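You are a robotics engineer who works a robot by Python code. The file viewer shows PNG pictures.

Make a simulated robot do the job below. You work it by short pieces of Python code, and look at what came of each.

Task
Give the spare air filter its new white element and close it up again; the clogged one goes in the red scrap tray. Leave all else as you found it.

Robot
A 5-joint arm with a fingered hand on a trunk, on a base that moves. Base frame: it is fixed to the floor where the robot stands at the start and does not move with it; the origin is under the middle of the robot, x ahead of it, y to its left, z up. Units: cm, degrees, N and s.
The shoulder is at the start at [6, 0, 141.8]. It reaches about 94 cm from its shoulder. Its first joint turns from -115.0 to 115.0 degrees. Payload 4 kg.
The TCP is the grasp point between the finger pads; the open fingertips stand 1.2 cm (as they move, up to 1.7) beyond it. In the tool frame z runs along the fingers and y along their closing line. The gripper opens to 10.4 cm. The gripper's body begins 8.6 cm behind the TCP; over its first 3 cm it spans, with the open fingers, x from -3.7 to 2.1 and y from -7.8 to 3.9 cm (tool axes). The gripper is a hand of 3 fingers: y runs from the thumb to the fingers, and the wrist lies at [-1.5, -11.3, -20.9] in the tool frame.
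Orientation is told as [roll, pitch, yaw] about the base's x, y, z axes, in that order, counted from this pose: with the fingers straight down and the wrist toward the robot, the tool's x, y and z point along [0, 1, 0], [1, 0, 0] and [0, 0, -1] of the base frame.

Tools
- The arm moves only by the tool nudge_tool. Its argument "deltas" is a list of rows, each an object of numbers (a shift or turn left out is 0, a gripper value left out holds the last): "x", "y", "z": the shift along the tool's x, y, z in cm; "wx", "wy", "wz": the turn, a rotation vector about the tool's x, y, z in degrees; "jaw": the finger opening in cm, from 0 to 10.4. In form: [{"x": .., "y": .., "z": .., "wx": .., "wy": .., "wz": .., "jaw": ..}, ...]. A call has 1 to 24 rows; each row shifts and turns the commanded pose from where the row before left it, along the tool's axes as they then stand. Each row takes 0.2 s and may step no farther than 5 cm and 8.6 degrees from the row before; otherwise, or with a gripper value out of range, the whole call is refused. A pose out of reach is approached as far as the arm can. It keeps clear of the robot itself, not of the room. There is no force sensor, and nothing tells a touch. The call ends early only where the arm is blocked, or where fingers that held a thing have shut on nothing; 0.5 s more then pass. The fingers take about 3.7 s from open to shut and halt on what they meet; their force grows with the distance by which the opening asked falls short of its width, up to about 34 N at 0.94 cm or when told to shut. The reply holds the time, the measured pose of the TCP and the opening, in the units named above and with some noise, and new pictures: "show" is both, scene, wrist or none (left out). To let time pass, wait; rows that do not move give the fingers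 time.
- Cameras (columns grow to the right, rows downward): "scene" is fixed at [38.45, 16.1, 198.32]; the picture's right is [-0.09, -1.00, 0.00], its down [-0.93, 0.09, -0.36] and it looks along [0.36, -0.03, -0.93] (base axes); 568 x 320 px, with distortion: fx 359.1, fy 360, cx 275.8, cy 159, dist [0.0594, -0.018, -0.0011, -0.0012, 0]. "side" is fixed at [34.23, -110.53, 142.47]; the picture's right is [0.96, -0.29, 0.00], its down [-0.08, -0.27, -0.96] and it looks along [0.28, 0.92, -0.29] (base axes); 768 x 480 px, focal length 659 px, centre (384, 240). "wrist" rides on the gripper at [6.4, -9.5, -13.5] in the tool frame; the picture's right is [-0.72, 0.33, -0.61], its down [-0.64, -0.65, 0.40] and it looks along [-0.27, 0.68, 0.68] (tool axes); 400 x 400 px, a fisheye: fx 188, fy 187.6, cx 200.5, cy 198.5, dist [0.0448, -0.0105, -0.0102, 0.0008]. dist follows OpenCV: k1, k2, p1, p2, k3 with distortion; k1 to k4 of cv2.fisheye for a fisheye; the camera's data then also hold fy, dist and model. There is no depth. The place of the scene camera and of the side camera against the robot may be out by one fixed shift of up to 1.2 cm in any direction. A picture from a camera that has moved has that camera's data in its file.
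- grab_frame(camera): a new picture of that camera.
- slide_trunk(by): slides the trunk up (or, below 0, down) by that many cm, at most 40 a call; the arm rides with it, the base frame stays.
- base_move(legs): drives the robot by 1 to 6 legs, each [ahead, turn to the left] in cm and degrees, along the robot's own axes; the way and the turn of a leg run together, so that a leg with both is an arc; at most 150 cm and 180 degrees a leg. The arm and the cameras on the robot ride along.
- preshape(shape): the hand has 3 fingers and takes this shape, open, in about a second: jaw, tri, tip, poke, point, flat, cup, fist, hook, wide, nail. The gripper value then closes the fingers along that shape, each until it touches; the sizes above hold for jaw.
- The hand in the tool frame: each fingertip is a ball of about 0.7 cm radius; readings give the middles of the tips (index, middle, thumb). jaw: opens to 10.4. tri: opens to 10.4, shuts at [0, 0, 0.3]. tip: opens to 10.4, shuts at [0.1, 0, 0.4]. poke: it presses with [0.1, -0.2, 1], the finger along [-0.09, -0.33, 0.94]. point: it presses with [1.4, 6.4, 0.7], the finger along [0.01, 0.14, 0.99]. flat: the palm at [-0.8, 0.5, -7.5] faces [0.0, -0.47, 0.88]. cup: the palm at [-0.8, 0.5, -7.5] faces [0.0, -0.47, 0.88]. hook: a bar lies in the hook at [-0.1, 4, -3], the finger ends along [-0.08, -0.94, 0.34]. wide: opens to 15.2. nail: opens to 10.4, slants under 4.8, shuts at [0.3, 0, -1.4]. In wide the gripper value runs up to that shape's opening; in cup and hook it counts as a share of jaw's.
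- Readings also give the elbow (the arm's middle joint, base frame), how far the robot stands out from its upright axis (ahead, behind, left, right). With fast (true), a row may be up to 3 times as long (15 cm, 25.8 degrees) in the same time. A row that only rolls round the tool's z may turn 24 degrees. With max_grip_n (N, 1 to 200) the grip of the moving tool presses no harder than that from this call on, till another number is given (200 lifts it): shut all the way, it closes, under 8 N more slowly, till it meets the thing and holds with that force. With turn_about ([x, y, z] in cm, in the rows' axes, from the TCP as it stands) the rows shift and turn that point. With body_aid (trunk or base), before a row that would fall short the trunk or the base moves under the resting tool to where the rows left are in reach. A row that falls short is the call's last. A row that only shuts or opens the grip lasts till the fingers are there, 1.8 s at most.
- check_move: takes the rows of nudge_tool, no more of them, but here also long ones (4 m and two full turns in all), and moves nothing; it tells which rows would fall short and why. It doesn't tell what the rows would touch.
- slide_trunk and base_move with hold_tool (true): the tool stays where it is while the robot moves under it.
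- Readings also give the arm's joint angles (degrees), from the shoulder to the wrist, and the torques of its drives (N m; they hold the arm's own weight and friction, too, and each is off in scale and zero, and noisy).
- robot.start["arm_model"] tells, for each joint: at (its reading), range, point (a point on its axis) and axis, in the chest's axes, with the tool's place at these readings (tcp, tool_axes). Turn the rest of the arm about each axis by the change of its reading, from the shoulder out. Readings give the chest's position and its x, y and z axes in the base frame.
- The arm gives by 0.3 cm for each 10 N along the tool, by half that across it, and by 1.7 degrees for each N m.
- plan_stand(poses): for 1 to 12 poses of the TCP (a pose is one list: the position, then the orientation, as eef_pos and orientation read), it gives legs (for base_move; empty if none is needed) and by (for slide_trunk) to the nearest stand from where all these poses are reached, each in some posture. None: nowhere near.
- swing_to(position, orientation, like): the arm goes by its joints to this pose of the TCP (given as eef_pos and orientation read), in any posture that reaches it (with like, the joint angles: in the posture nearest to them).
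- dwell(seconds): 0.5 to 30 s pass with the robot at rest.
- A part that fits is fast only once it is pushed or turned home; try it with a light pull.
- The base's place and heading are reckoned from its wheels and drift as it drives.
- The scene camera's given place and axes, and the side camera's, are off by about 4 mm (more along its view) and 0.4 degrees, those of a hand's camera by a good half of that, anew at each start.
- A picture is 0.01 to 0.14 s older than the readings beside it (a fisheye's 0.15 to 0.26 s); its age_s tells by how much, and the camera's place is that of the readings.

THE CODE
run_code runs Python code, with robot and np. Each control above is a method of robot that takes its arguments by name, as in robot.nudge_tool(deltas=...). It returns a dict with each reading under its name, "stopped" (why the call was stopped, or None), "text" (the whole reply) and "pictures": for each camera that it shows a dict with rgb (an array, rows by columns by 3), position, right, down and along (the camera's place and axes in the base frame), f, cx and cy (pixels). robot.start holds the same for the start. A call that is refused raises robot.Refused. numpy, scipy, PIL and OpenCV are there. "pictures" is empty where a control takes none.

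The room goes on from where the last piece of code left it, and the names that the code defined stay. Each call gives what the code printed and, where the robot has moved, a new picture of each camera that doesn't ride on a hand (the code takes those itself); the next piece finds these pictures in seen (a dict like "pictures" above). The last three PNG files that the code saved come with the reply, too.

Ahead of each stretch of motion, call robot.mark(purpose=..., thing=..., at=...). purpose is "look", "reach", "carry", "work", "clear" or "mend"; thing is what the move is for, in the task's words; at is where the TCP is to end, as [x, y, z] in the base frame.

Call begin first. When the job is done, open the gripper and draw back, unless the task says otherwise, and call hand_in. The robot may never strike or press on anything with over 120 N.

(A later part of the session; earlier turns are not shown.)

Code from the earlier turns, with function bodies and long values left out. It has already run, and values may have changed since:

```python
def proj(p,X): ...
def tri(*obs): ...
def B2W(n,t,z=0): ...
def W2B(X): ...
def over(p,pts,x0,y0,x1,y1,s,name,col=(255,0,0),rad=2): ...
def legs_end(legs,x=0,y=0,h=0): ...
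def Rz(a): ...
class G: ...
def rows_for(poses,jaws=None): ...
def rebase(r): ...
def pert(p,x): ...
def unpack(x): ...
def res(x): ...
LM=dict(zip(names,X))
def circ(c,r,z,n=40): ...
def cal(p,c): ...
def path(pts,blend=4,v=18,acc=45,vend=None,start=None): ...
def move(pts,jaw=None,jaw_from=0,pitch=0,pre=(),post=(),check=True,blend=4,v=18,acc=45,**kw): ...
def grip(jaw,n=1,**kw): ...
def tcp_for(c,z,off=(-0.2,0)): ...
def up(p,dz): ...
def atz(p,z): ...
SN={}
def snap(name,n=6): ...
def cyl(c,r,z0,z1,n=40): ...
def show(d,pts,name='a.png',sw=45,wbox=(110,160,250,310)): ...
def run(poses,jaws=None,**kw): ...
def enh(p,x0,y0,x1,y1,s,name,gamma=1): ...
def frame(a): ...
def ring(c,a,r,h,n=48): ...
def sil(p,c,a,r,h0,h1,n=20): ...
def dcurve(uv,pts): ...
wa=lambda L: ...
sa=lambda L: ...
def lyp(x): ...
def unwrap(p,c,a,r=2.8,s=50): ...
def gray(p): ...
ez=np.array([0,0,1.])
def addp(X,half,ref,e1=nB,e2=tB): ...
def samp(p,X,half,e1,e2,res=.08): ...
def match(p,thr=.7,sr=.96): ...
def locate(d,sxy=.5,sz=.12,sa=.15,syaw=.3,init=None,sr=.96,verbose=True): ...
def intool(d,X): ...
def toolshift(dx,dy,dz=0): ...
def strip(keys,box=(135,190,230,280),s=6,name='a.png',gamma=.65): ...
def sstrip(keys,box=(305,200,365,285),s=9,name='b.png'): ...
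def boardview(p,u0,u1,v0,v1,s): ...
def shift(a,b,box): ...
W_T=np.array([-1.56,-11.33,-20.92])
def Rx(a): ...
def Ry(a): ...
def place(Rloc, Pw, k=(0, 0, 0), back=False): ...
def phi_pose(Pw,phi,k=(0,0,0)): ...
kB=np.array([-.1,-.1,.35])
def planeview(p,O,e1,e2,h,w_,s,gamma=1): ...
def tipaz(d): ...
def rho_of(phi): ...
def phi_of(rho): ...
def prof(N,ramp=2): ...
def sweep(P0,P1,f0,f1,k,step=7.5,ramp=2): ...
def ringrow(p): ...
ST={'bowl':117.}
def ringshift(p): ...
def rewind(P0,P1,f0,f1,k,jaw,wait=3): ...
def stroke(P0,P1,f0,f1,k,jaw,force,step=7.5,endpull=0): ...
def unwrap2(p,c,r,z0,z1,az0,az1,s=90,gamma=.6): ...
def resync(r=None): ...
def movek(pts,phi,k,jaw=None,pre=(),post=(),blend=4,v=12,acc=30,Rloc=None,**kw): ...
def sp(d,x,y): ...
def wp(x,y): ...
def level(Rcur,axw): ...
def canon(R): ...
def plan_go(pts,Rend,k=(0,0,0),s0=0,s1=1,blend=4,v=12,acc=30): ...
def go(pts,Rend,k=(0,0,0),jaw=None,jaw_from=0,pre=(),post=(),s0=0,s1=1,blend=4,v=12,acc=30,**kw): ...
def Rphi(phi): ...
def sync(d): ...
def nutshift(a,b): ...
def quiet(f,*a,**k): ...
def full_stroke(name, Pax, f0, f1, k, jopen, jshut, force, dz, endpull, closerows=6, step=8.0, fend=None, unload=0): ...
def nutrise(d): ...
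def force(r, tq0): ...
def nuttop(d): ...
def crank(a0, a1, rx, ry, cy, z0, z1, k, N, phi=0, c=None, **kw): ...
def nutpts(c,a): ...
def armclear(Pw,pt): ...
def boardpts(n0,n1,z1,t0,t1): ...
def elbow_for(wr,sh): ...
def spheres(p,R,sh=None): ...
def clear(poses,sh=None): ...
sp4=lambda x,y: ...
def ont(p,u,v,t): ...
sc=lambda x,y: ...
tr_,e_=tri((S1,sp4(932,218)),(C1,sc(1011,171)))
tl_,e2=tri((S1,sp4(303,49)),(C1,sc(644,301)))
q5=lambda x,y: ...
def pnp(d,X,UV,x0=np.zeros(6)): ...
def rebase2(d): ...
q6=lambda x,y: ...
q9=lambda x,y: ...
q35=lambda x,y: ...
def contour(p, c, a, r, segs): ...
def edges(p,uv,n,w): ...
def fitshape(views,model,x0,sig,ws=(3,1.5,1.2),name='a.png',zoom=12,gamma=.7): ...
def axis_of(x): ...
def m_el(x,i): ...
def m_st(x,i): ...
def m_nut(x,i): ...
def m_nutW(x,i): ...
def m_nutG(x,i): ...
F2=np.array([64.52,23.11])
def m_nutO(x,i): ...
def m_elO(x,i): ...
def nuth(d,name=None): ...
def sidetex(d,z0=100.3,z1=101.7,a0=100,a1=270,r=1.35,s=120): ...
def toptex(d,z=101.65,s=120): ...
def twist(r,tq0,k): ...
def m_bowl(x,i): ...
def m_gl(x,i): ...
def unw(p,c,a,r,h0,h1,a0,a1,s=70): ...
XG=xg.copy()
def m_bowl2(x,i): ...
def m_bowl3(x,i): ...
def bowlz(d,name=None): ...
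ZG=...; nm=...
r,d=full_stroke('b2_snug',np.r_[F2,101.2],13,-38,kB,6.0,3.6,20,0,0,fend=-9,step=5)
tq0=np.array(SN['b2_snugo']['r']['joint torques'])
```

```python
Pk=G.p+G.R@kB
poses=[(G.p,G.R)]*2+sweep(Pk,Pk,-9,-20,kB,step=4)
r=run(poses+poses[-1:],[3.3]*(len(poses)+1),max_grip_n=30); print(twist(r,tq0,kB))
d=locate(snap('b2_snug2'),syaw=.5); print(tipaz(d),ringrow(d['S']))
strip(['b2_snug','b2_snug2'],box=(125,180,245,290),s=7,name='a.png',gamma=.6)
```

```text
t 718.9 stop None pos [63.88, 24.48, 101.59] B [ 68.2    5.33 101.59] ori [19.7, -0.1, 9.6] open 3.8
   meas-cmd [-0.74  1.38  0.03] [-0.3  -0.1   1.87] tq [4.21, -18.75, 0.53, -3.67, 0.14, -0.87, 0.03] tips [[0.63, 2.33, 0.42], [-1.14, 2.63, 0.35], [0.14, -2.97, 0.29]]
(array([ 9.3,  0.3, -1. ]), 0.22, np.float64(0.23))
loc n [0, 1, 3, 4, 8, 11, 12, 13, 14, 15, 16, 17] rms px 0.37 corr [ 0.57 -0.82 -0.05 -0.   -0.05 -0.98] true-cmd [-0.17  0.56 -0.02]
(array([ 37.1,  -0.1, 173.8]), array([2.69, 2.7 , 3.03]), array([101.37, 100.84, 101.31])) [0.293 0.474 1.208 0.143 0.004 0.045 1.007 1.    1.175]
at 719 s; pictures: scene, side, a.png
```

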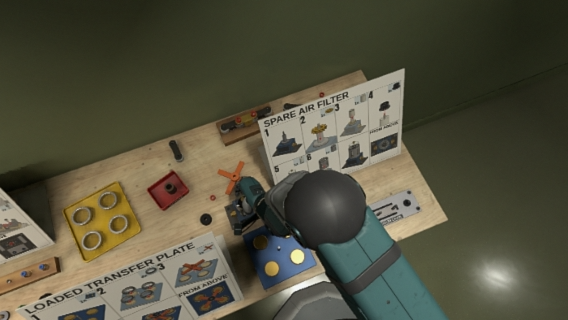

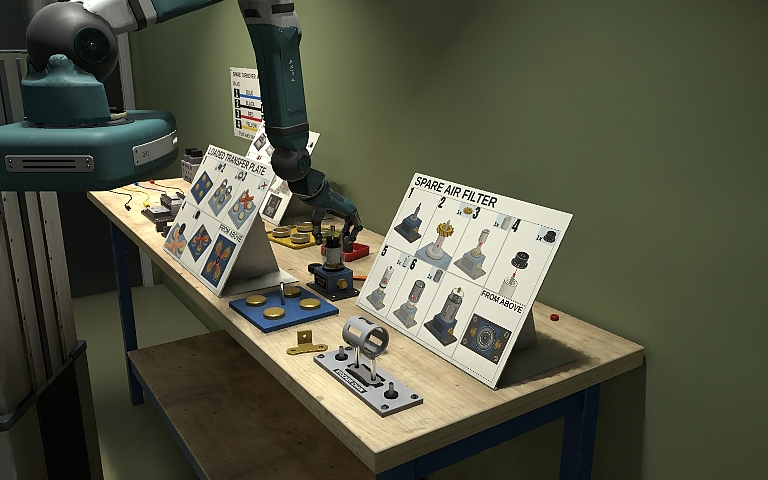

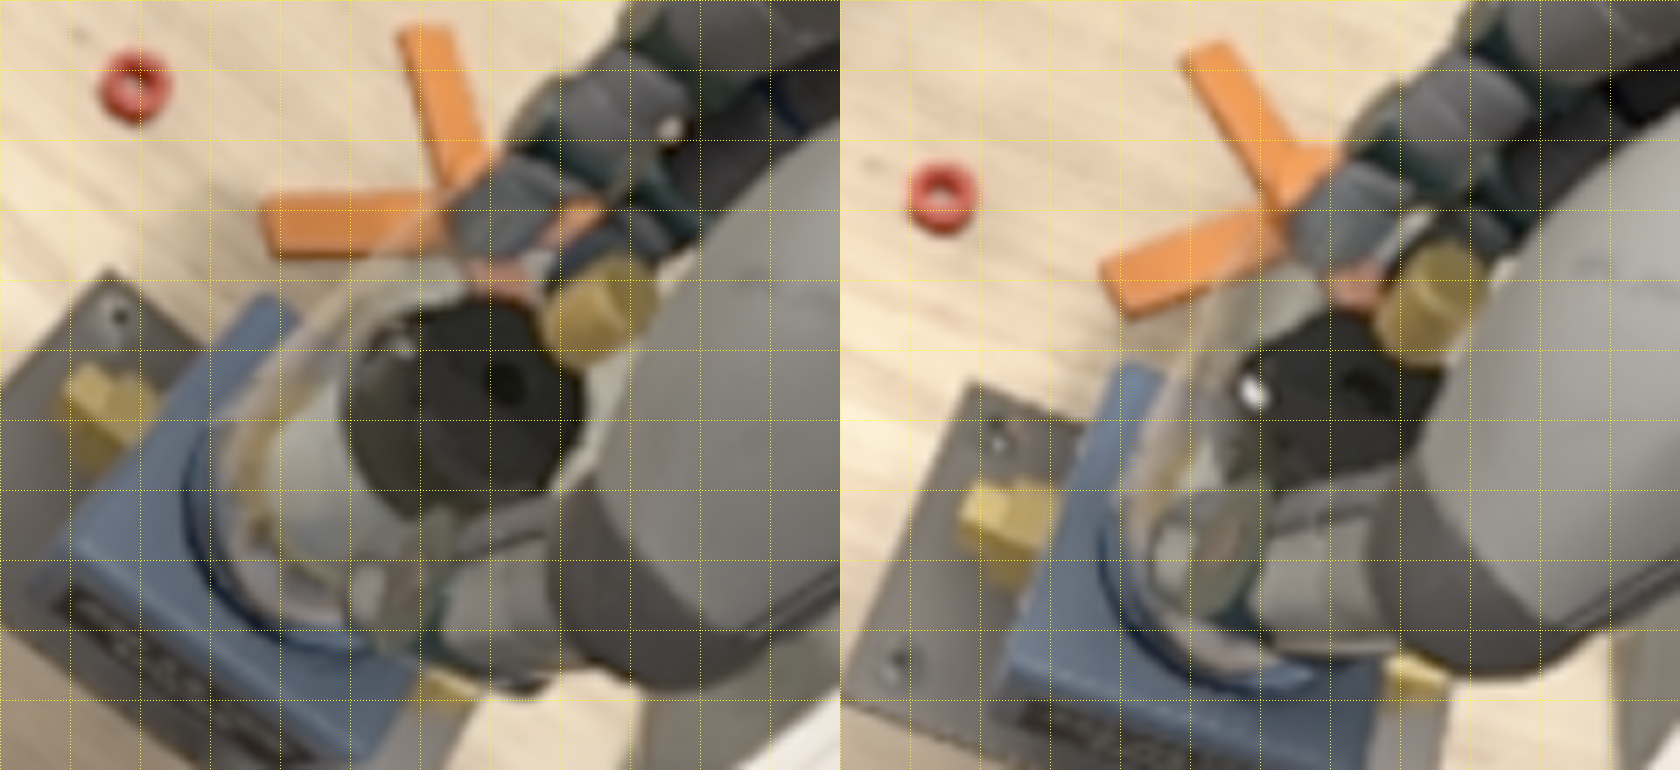

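```python
sync(d); Pk=G.p+G.R@kB
r=run([phi_pose(np.r_[F2,Pk[2]+z],-20,kB) for z in (0,.1,.25,.35,.35)],[3.6]*5,max_grip_n=14); print('pull',force(r,tq0))
d=locate(snap('b2_pull',4),syaw=.5,verbose=False); print(ringrow(d['S']))
hB=-15.3-1.05; b=G.sh[:2]-6*np.array([np.cos(np.radians(hB)),np.sin(np.radians(hB))]); print(W2B(b))
goal=B2W(15.5,-51.5,0)[:2]; v=goal-b; h1=np.degrees(np.arctan2(v[1],v[0])); h2=16.5-18
legs=[[0,round(float(h1-hB),1)],[round(float(np.linalg.norm(v)),1),0],[0,round(float(h2-h1),1)]]; print(legs)
sh_old=G.sh.copy(); G.sh=np.r_[goal+6*np.array([np.cos(np.radians(h2)),np.sin(np.radians(h2))]),141.85]; print(W2B(G.sh))
from scipy.optimize import brentq
cG=XG[:3].copy(); aG=np.array([np.cos(np.radians(XG[3])),np.sin(np.radians(XG[3])),0]); kG=np.array([-.12,0,.3])
ph=brentq(lambda f:phi_pose(cG,f,kG)[1][:,1]@aG,-60,10); print('pick phi',ph)
pp=phi_pose(cG,ph,kG); pl=phi_pose(np.r_[F2,98.1],90+ph,kG); print(clear([pp]),clear([phi_pose(np.r_[F2,z],90+ph,kG) for z in (98,103,108)]))
for nm,c,rr in spheres(*pl)[:9]: print(nm,W2B(c),rr,end=' | ')
print(); 
for nm,c,rr in spheres(*pp)[:9]: print(nm,W2B(c),rr,end=' | ')
print(np.linalg.norm(pl[0]+pl[1]@W_T-G.sh))
G.sh=sh_old
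```

```text
t 720.4 stop None pos [64.2, 23.67, 101.51] B [ 68.28   4.46 101.51] ori [19.8, 0.4, 8.2] open 3.95
   meas-cmd [-0.42  0.57 -0.38] [-0.2   0.4   0.47] tq [7.53, -21.48, 0.47, -4.28, 0.13, -1.38, -0.5] tips [[0.73, 2.53, 0.44], [-1.13, 2.48, 0.31], [0.74, -3.15, 0.32]]
pull [15.8  2.  -7.2]
[0.358 0.568 1.463 0.166 0.007 0.025 1.04  1.    1.193]
[ 13.65 -10.2 ]
[[0, -54.6], [41.3, 0], [0, 69.4]]
[ 21.21 -53.35 141.85]
pick phi -26.069202670593004
[(('b1', 'fi'), (5.5, 0)), (('b1', 'kn'), (7.3, 0)), (('b1', 'palm'), (11.4, 0)), (('b1', 'th'), (11.6, 0))] [(('b2', 'kn'), (5.7, 2)), (('b1', 'th'), (6.5, 0)), (('b2', 'fi'), (8.1, 2)), (('b2', 'palm'), (8.8, 2))]
cam [ 54.42 -10.15  98.16] 3.0 | mount [ 55.7   -8.32 102.02] 2.5 | palm [ 59.14  -0.35 103.41] 4.5 | kn [ 61.55   4.82 101.47] 3.0 | fi [65.65  6.48 99.  ] 2.2 | th [67.14 -0.05 99.  ] 2.0 | th2 [ 62.99  -2.03 101.2 ] 2.5 | neck [ 56.1   -6.17 106.05] 4 | arm0 [ 52.99 -11.33 108.72] 5.0 | 
cam [ 47.83 -25.88 109.42] 3.0 | mount [ 49.5  -29.67 107.75] 2.5 | palm [ 56.55 -30.75 102.62] 4.5 | kn [ 60.96 -28.61  99.12] 3.0 | fi [ 61.55 -26.12  94.76] 2.2 | th [ 54.86 -26.41  94.76] 2.0 | th2 [ 53.96 -28.65  99.25] 2.5 | neck [ 51.67 -33.61 106.89] 4 | arm0 [ 47.46 -36.46 111.07] 5.0 | 62.24552083862862
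at 720 s; pictures: scene, side
```

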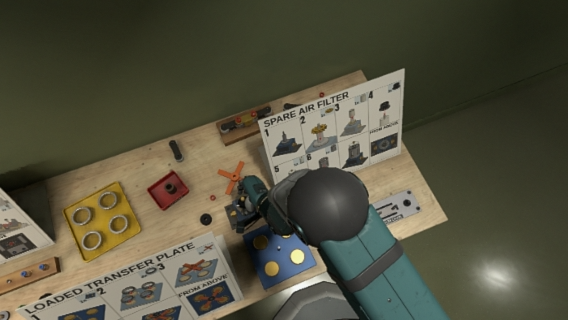

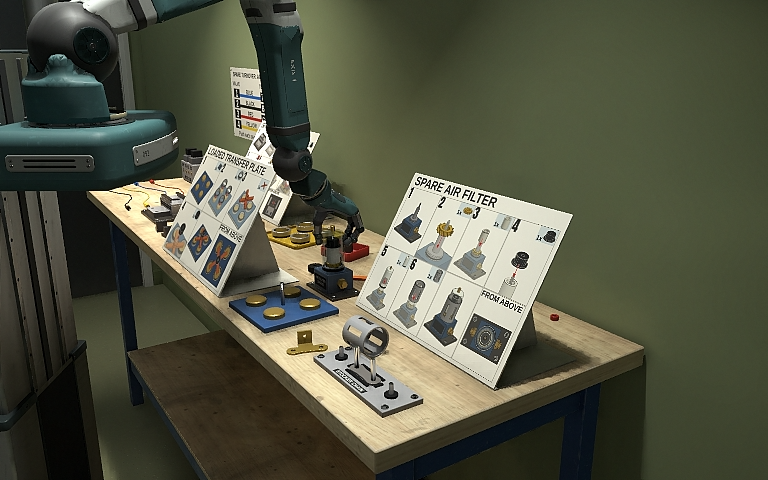

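```python
Pk=G.p+G.R@kB; v=(F2-G.sh[:2]); v/=np.linalg.norm(v); Ptr=np.r_[G.sh[:2]+45.5*v,108.0]
robot.mark(purpose='clear',thing='bowl of the spare air filter',at=Ptr.tolist())
lf=np.array([-v[1],v[0],0]); pts=[atz(Pk,107.5)+.6*lf,Ptr]
poses=plan_go(pts,phi_pose(Pk,-26,kB)[1],kB,blend=[(2,3)],v=11,acc=25); print(clear(poses))
r=go(pts,phi_pose(Pk,-26,kB)[1],kB,blend=[(2,3)],v=11,acc=25,pre=[7.4]*4,jaw=7.4,post=[7.4],max_grip_n=20) if clear(poses)[0][1][0]>2 else None
assert r and not r['stopped']
d=locate(snap('b2_done',10),syaw=.5); print(ringrow(d['S']),ringrow(SN['g_fell2']['S']))
sstrip(['g_fell2','b2_done'],box=(315,215,350,280),s=13)
for k in ['g_fell2','b2_done']: print(SN[k]['S']['f32'][269:273,323:343,2].round(0))
```

```text
[(('b2', 'cam'), (3.7, 0)), (('b1', 'kn'), (7.2, 0)), (('b2', 'mount'), (7.7, 0)), (('b1', 'fi'), (8.1, 0))]
t 724.0 stop None pos [58.36, 19.33, 108.25] B [ 61.45   1.96 108.25] ori [26.1, 0.4, 1.2] open 7.32
   meas-cmd [-0.45  0.45 -0.11] [0.1  0.4  0.19] tq [-0.6, -15.56, 0.73, -2.55, 0.15, -0.84, -0.27] tips [[0.6, 4.35, 0.4], [-1.08, 4.39, 0.44], [0.09, -4.55, 0.27]]
loc n [0, 2, 3, 4, 5, 6, 7, 8, 9, 10, 11, 12, 13, 14, 15, 16, 17, 18, 19, 20, 21] rms px 0.2 corr [ 0.57 -0.9   0.08 -0.15  0.03 -0.69] true-cmd [ 0.12 -0.44 -0.02]
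[0.405 0.571 2.481 0.164 0.011 0.028 1.012 1.    1.119] [0.208 0.341 1.576 0.117 0.039 0.077 0.975 1.    1.043]
[[  5.   2.   1.   0.   0.  19.   8.  14.  20.  20.  20.  22.  13.  11.   0.   0.   0.   2.   5.   4.]
 [ 70.   7.   7.   4.   7.   8.   4.   4.   3.   2.   2.   3.   6.   5.   7.   4.   4.   5.   8.  75.]
 [125. 122. 112.  54.   9.   9.   6.   6.   6.   5.   5.   4.   4.   5.   6.  40.  67.  83. 117. 125.]
 [130. 119. 125. 135. 138. 144. 123. 118. 106. 108. 105.  94.  91.  98. 116. 121. 105. 105. 110. 112.]]
[[  4.   1.   0.   0.   0.  11.  11.   9.  11.  16.  16.   6.   0.   1.   0.   0.   0.   0.   2.   1.]
 [ 66.   4.   2.   0.   2.   0.   0.   0.   0.   0.   0.   0.   1.   0.   2.   2.   1.   2.   1.  27.]
 [113.  88.  66.  27.   0.   0.   0.   0.   0.   0.   0.   0.   0.   0.   0.  11.  25.  35.  50.  60.]
 [102.  82.  92.  76.  59.  57.  48.  50.  44.  45.  44.  42.  37.  44.  43.  44.  40.  35.  35.  38.]]
at 724 s; pictures: scene, side, b.png
```

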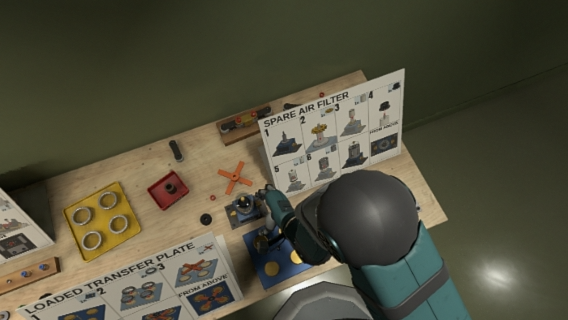

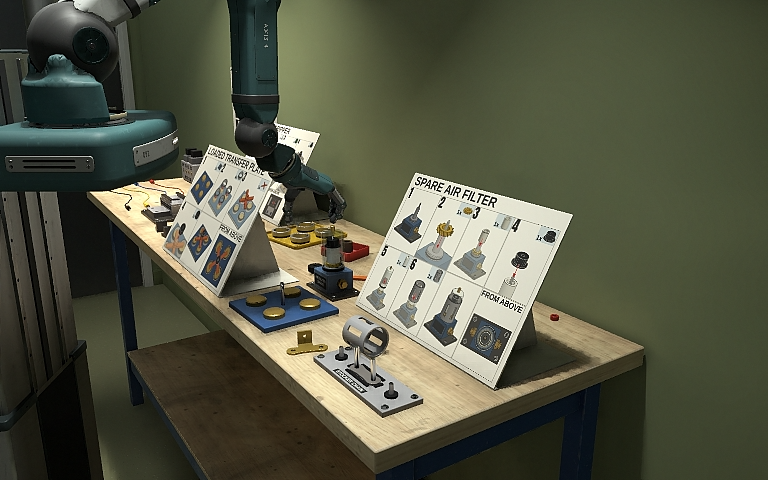

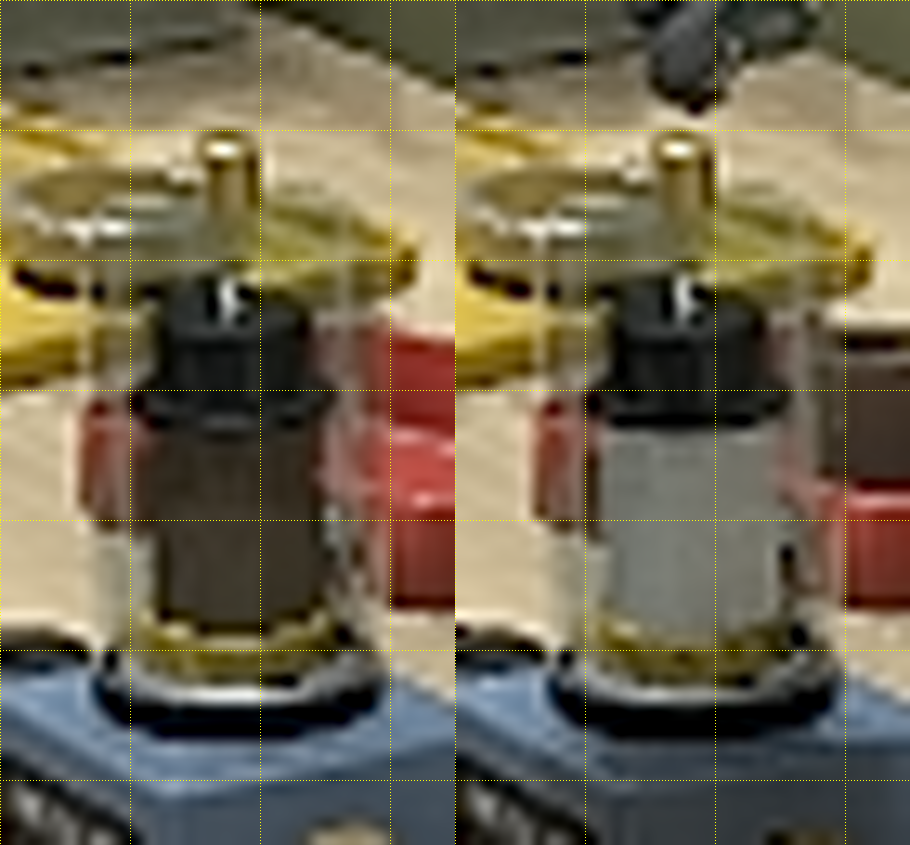

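```python
rebase2(d); b=G.sh[:2]-6*np.array([np.cos(np.radians(hB)),np.sin(np.radians(hB))])
worst=(99,)
for j in range(3):
    for s in np.linspace(0,1,12):
        x,y,h=legs_end(legs[:j]+[[legs[j][0]*s,legs[j][1]*s]],b[0],b[1],hB); Rr=Rz(h-hB); T=lambda P:np.r_[x,y,0]+Rr@(P-np.r_[b,0])
        c=clear([(T(G.p),Rr@G.R)],sh=T(G.sh))[0]; worst=min(worst,(c[1][0],c[0],j,s))
print(worst,W2B(T(G.p)))
assert worst[0]>3
robot.mark(purpose='mend',thing='guard of the spare air filter',at=up(cG,.3).tolist())
r=robot.base_move(legs=legs); rebase(r)
d=snap('g2_top',8)
names=['d1','d2','d3','d4','b1BL','b1BR','knot','nip']
over(d['W'],np.array([LM[k] for k in names]),0,0,400,400,3.5,'b.png',rad=2); print(proj(d['W'],np.array([LM[k] for k in names])).round(1)*3.5)
```

```text
shoulder [ 18.91 -13.8  142.06] tcp [ 61.73   0.94 108.33]
(8.2, ('b1', 'fi'), 2, np.float64(0.6363636363636364)) [ 59.05 -28.48 108.33]
t 732.0 stop None pos [64.25, -9.49, 108.31] B [ 58.91 -27.35 108.31] ori [26.1, 0.3, 16.1] open 7.32
   meas-cmd [0. 0. 0.] [-0. -0.  0.] tq [-0.54, -15.75, 0.52, -2.36, 0.15, -0.87, -0.23] tips [[0.6, 4.35, 0.4], [-1.08, 4.39, 0.44], [0.09, -4.55, 0.27]]
base [29.51, -44.7, -0.7] [ 15.6  -51.24] shoulder [ 21.47 -52.98 141.84] az_for 48.87295364791316 [-47.2, 47.5, 0.0, 134.3, 0.0, -45.8, 39.5] [42.1, 28.6, 38.6, 32.6]
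[[143.85 736.75]
 [233.8  794.5 ]
 [ 64.05 839.65]
 [148.4  910.35]
 [363.65 711.9 ]
 [997.85 982.8 ]
 [537.6  848.05]
 [206.5  462.7 ]]
at 732 s; pictures: scene, side, b.png
```

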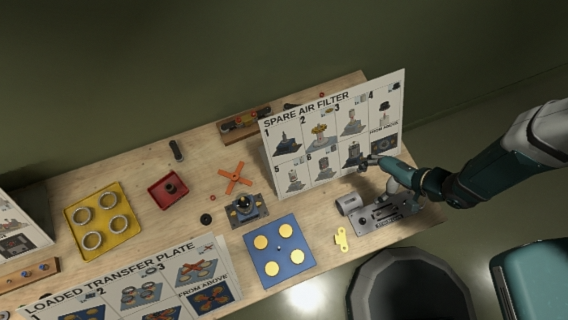

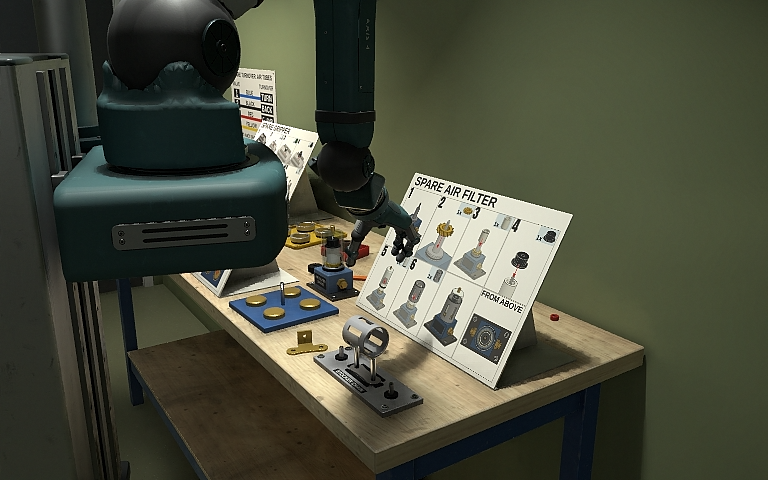

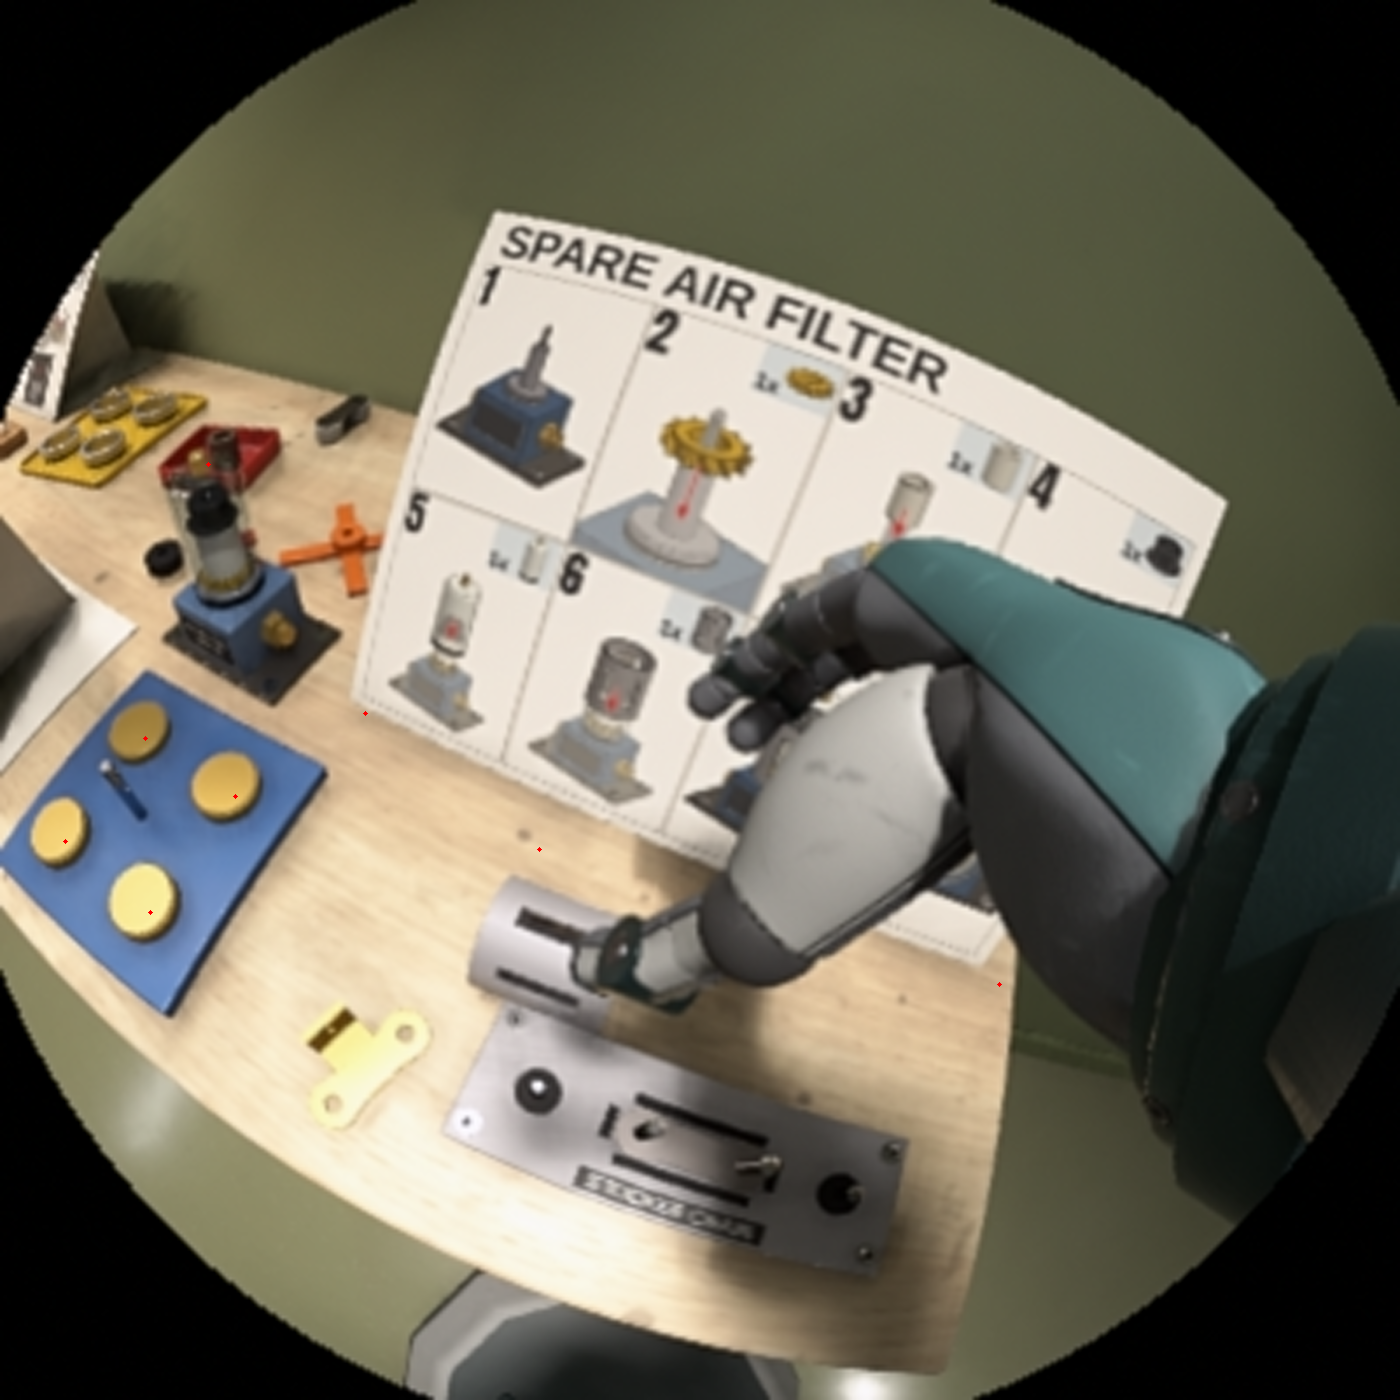

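```python
X=np.array([LM[k] for k in ['d1','d2','d3','d4','b1BL','b1BR','knot']]+[tl_,tr_])
pnp(d,X,np.array([q35(*p) for p in [(139,730),(225,785),(59,832),(143,901),(352,699),(979,964),(524,835),(495,210),(1228,503)]]))
locate(d,init=d['x'],syaw=.5); rebase2(d); OFF=d['x'].copy(); OFF[2:5]=0
pin1,e1=tri((d['W'],q35(538,1087)),(d['S'],(341,348.5))); pin2,e2=tri((d['W'],q35(660,1127)),(d['S'],(356.3,347))); print(W2B(pin1),e1,W2B(pin2),e2)
def m_gl2(x,i):
    a=np.array([np.cos(np.radians(x[3])),np.sin(np.radians(x[3])),0]); c=x[:3]; L=6.3; R_=2.81
    return (c,a,R_,[[('C',L/2,R_,-70,70,12),('L',0,2.8,6),('R',0,2.8,6)],[('C',L/2,R_,-80,80,12),('C',-L/2,R_,110,250,12),('L',-2.5,2.5,5),('R',-2.5,2.5,5)]][i])
xg=fitshape([d['W'],d['S']],m_gl2,XG[:4],[.5,.5,.1,2],ws=(2,1.2),name='b.png'); print(xg.round(2),XG[:4].round(2))
cG=(xg[:3]+XG[:3])/2; az=(xg[3]+XG[3])/2; aG=np.array([np.cos(np.radians(az)),np.sin(np.radians(az)),0])
Pg=cG+[0,0,-.15]
ph=brentq(lambda f:phi_pose(Pg,f,kG)[1][:,1]@aG,-60,10); Rg=phi_pose(Pg,ph,kG)[1]; print(ph)
pp=phi_pose(Pg,ph,kG)
for nm,q in dict(th=[0,-4.3,.3],th1=[0,-4.8,-1.8],th2=[0,-5.2,-5],idx=[.6,4.2,.4],mid=[-1.1,4.2,.4]).items(): print(nm,W2B(pp[0]+pp[1]@np.array(q)))
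poses=plan_go([up(Pg,8),up(Pg,4.3)],Rg,kG,blend=3,v=9,acc=20)
print(robot.check_move(deltas=rows_for(poses+[pp,phi_pose(up(Pg,8),ph,kG),phi_pose(B2W(62,-12,106),20,kG),phi_pose(np.r_[F2,109],90+ph,kG),phi_pose(np.r_[F2,98],90+ph,kG)]))['text'][:300])
```

```text
pnp [-0.09 -0.99  0.16 -0.52  0.47 -0.82] [-0.7 -0.1  0.  -0.  -0.   0.  -0.3 -0.3  0.3  1.   1.2  0.9  0.1 -0.   0.3  0.2 -0.8 -0.6]
loc n [0, 1, 2, 4, 6, 7, 8, 9, 10, 12, 14, 17] rms px 0.71 corr [-0.16 -1.01  0.08 -0.48  0.18 -0.74] true-cmd [-0.16 -1.01  0.08]
shoulder [ 20.69 -53.42 141.92] tcp [ 58.47 -28.27 108.39]
[ 52.31 -27.25  92.58] [0.0, 0.0] [ 52.33 -32.43  94.98] [0.09, 0.09]
[ 63.15  -7.7   92.6  109.9 ] [ 63.12  -7.75  92.64 109.01]
-25.323265481470738
th [ 54.04 -25.45  92.52]
th1 [ 53.58 -26.37  94.42]
th2 [ 53.26 -27.76  97.31]
idx [ 62.5  -24.43  92.69]
mid [ 62.58 -25.96  91.96]
would fall short: row 13 (row 13: the arm can't take that pose from this posture; short by 14.7 cm and 47.0 degrees; another posture of the arm reaches the last pose; with body_aid the robot looks for a place from which the rows are in reach)
fingertips at the last pose, as now bent (base frame): [[
at 732 s; pictures: scene, side, b.png
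```

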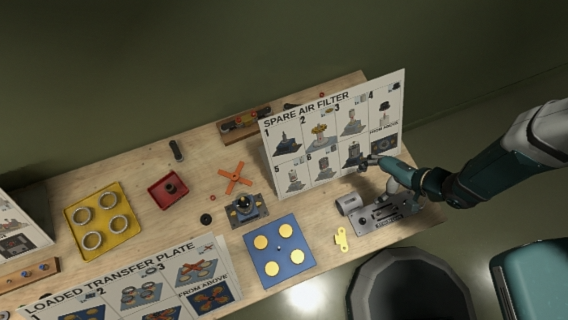

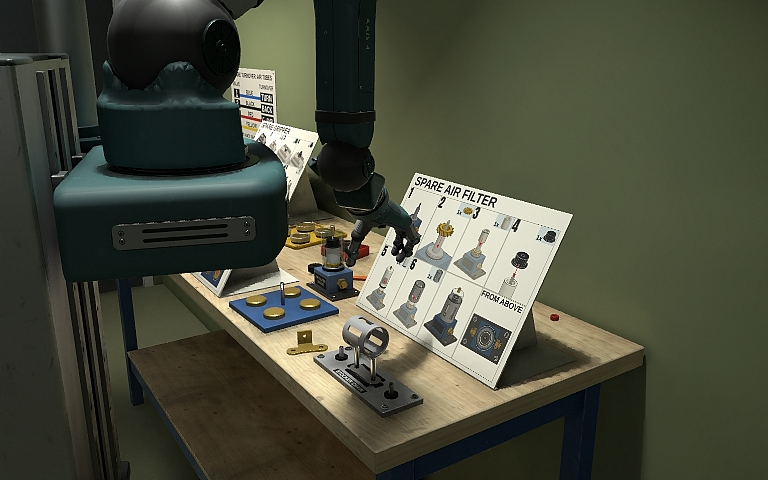

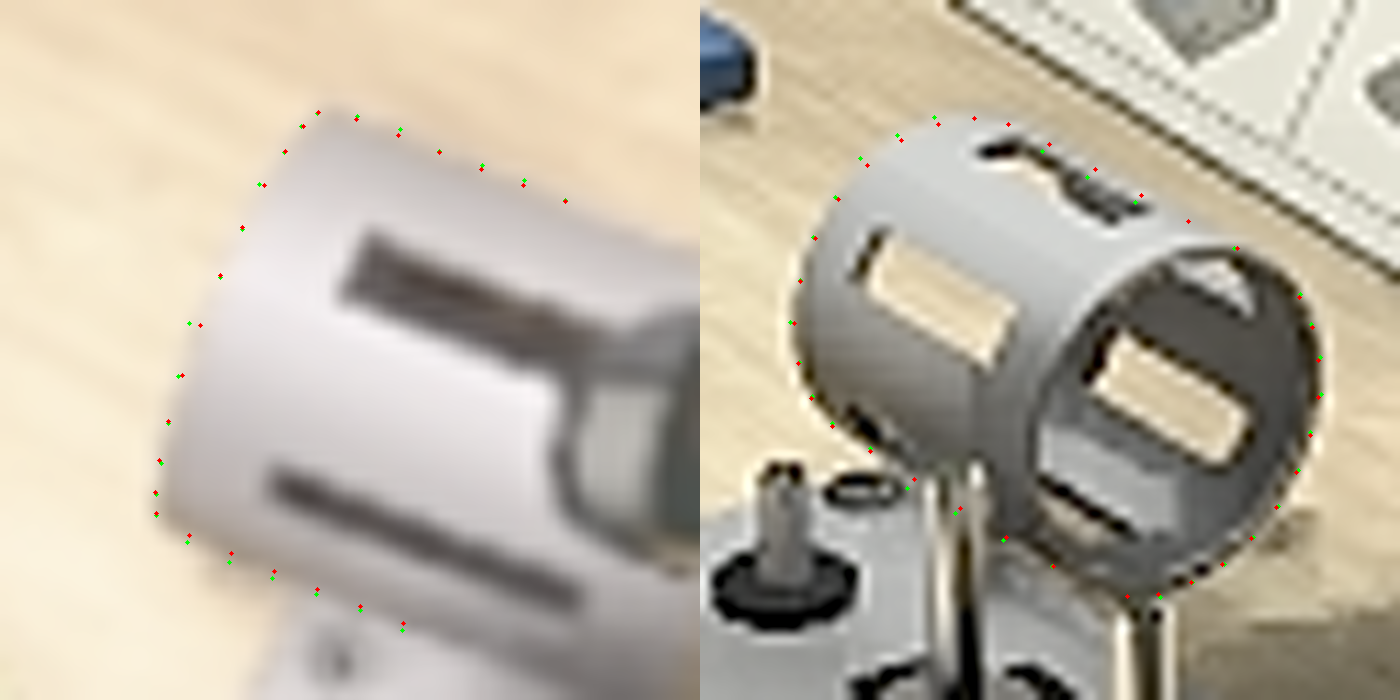

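```python
p0,R0_=G.p.copy(),G.R.copy(); G.p,G.R=pp
cp=plan_go([up(Pg,11),B2W(63,-8,109),np.r_[F2,108.6]],phi_pose(np.r_[F2,108],90+ph,kG)[1],kG,s0=.15,s1=.85,blend=[6,5],v=12,acc=20); G.p,G.R=p0,R0_
print(len(cp),clear(cp)); c=robot.check_move(deltas=rows_for([pp]+cp+[phi_pose(np.r_[F2,98],90+ph,kG)]))['text'][:300]; print(c)
assert 'every row is in reach' in c
r=run(poses+poses[-1:],[7.2]*(len(poses)+1))
d=locate(snap('g2_hover',8),init=d['x'],syaw=.5); Pk=d['tp']+d['tR']@kG; print(Pk-cG)
xg=fitshape([d['W'],d['S']],m_gl2,XG[:4],[.5,.5,.1,2],ws=(2,1.2),name='b.png'); print(xg.round(2))
show(d,np.vstack([ring(cG,aG,2.81,3.15),ring(cG,aG,2.81,-3.15)]),'a.png',wbox=(90,160,250,310))
```

```text
21 [(('b1', 'fi'), (5.5, 0)), (('b2', 'kn'), (5.6, 20)), (('b1', 'kn'), (7.4, 0)), (('b2', 'fi'), (7.9, 20))]
every row is in reach
fingertips at the last pose, as now bent (base frame): [[61.9, 28.0, 97.6], [62.5, 28.3, 99.1], [66.5, 20.3, 98.1]]
t 734.0 stop None pos [63.22, -6.63, 97.01] B [ 58.73 -24.31  97.01] ori [25.8, -0.2, 20.1] open 7.15
   meas-cmd [ 0.08  1.11 -0.08] [ 0.48 -0.2   0.65] tq [-0.92, -17.44, 0.46, -1.69, 0.13, -0.98, -0.25] tips [[0.6, 4.35, 0.4], [-1.13, 4.34, 0.39], [0.09, -4.36, 0.3]]
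loc n [0, 2, 4, 8, 10, 12, 17] rms px 0.57 corr [ 0.   -0.88 -0.01 -0.28  0.05 -0.4 ] true-cmd [ 0.09  0.23 -0.1 ]
[0.08507192 0.23350255 4.0546955 ]
[ 63.19  -7.77  92.7  109.78]
at 734 s; pictures: scene, side, b.png, a.png
```

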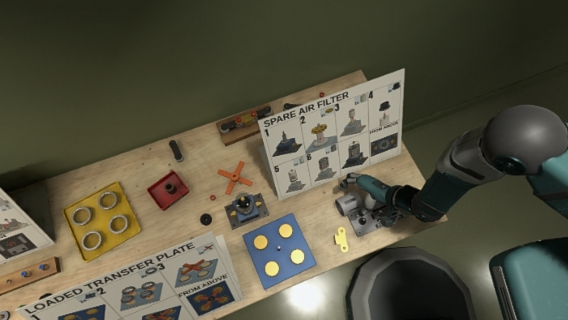

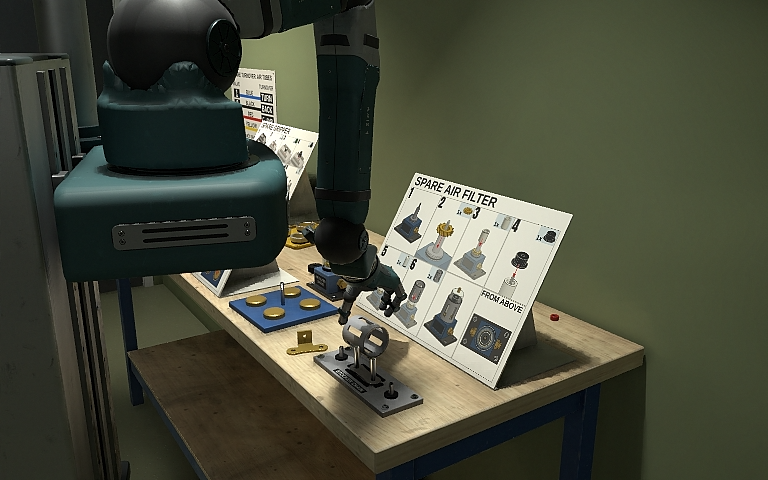

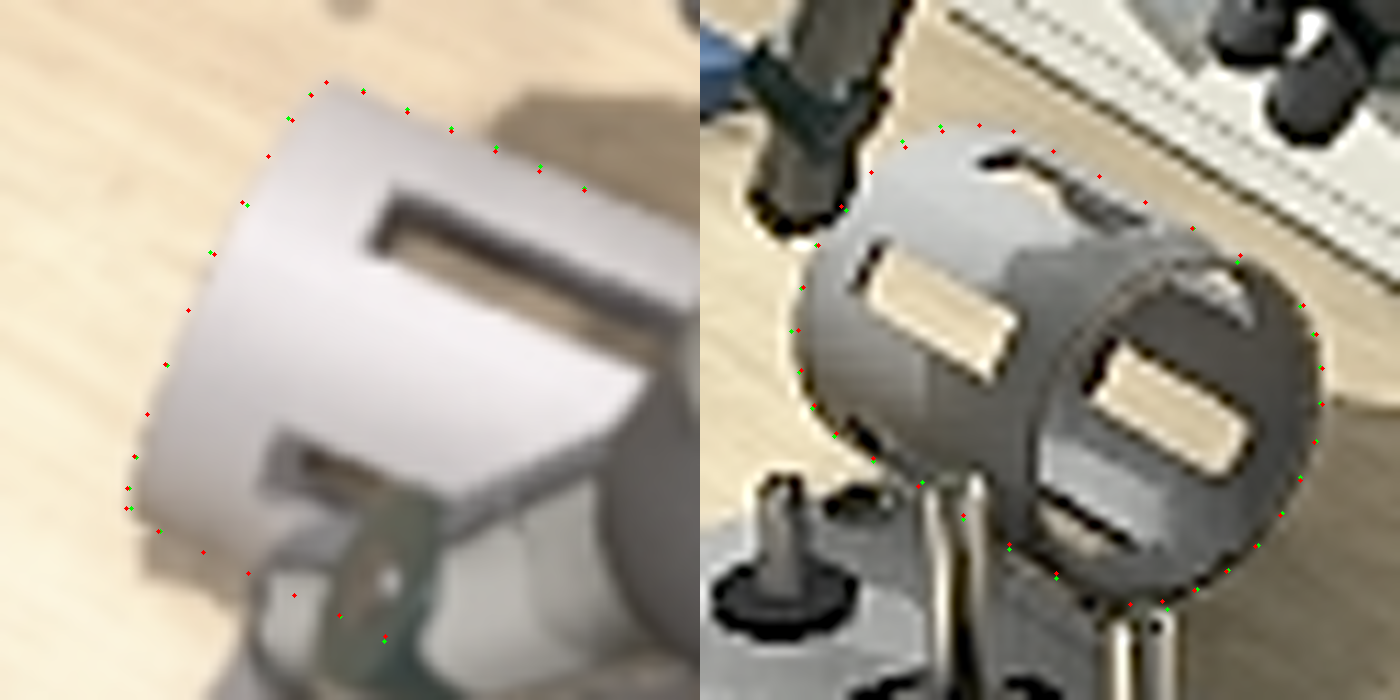

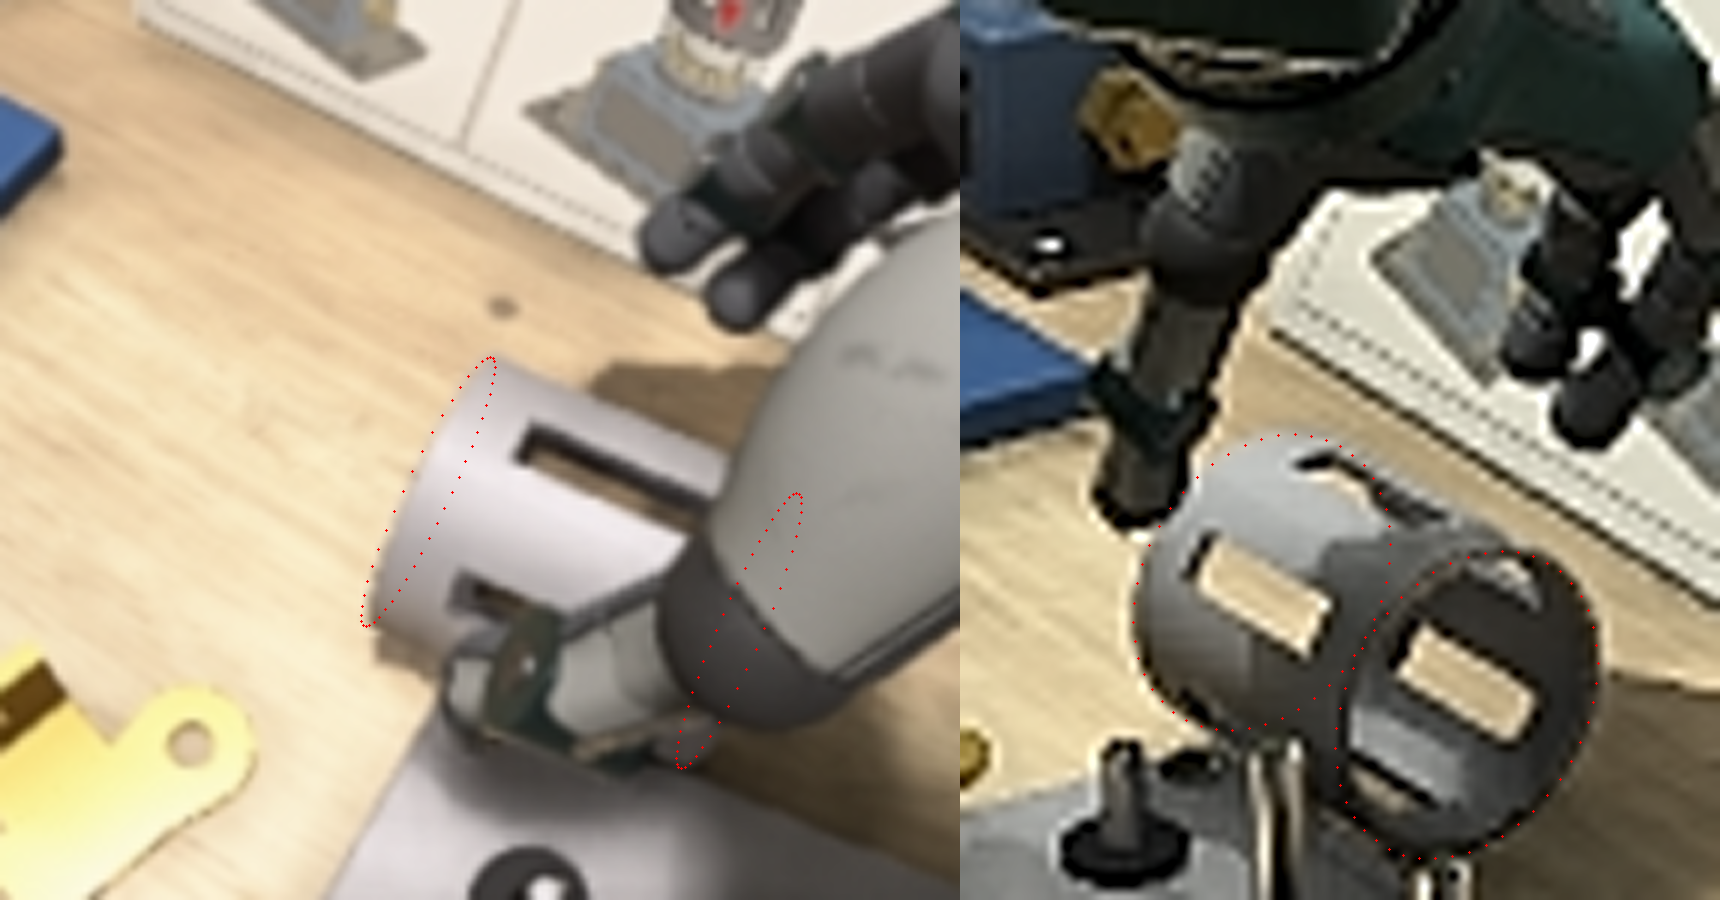

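```python
sync(d); cG=np.array([63.17,-7.76,92.66]); Pg=cG+[0,0,-.1]
poses=plan_go([up(Pg,2.8),Pg],Rg,kG,blend=1,v=4.5,acc=10)
r=run(poses+poses[-1:],[6.9]*(len(poses)+1))
d=locate(snap('g2_down',8),init=d['x'],syaw=.5); Pk=d['tp']+d['tR']@kG; print(Pk-cG,intool(d,cG))
T=d['tp']+np.array(r['fingertips'])@d['tR'].T
show(d,np.vstack([ring(cG,aG,2.81,3.15),ring(cG,aG,2.81,-3.15),T]),'a.png',wbox=(90,160,250,310))
```

```text
t 735.9 stop None pos [63.35, -7.03, 92.92] B [ 58.74 -24.73  92.92] ori [25.7, -0.3, 20.0] open 6.8
   meas-cmd [0.17 0.75 0.04] [ 0.38 -0.3   0.61] tq [-0.99, -17.79, 0.59, -1.24, 0.13, -0.76, -0.24] tips [[0.59, 4.13, 0.42], [-1.04, 4.19, 0.44], [0.05, -4.19, 0.3]]
loc n [0, 1, 2, 4, 17] rms px 0.67 corr [-0.28 -0.91 -0.05 -0.33  0.01 -0.71] true-cmd [-0.11 -0.17 -0.01]
[-0.10772272 -0.16516893 -0.11057303] [0.04 0.16 0.25]
at 736 s; pictures: scene, side, a.png
```

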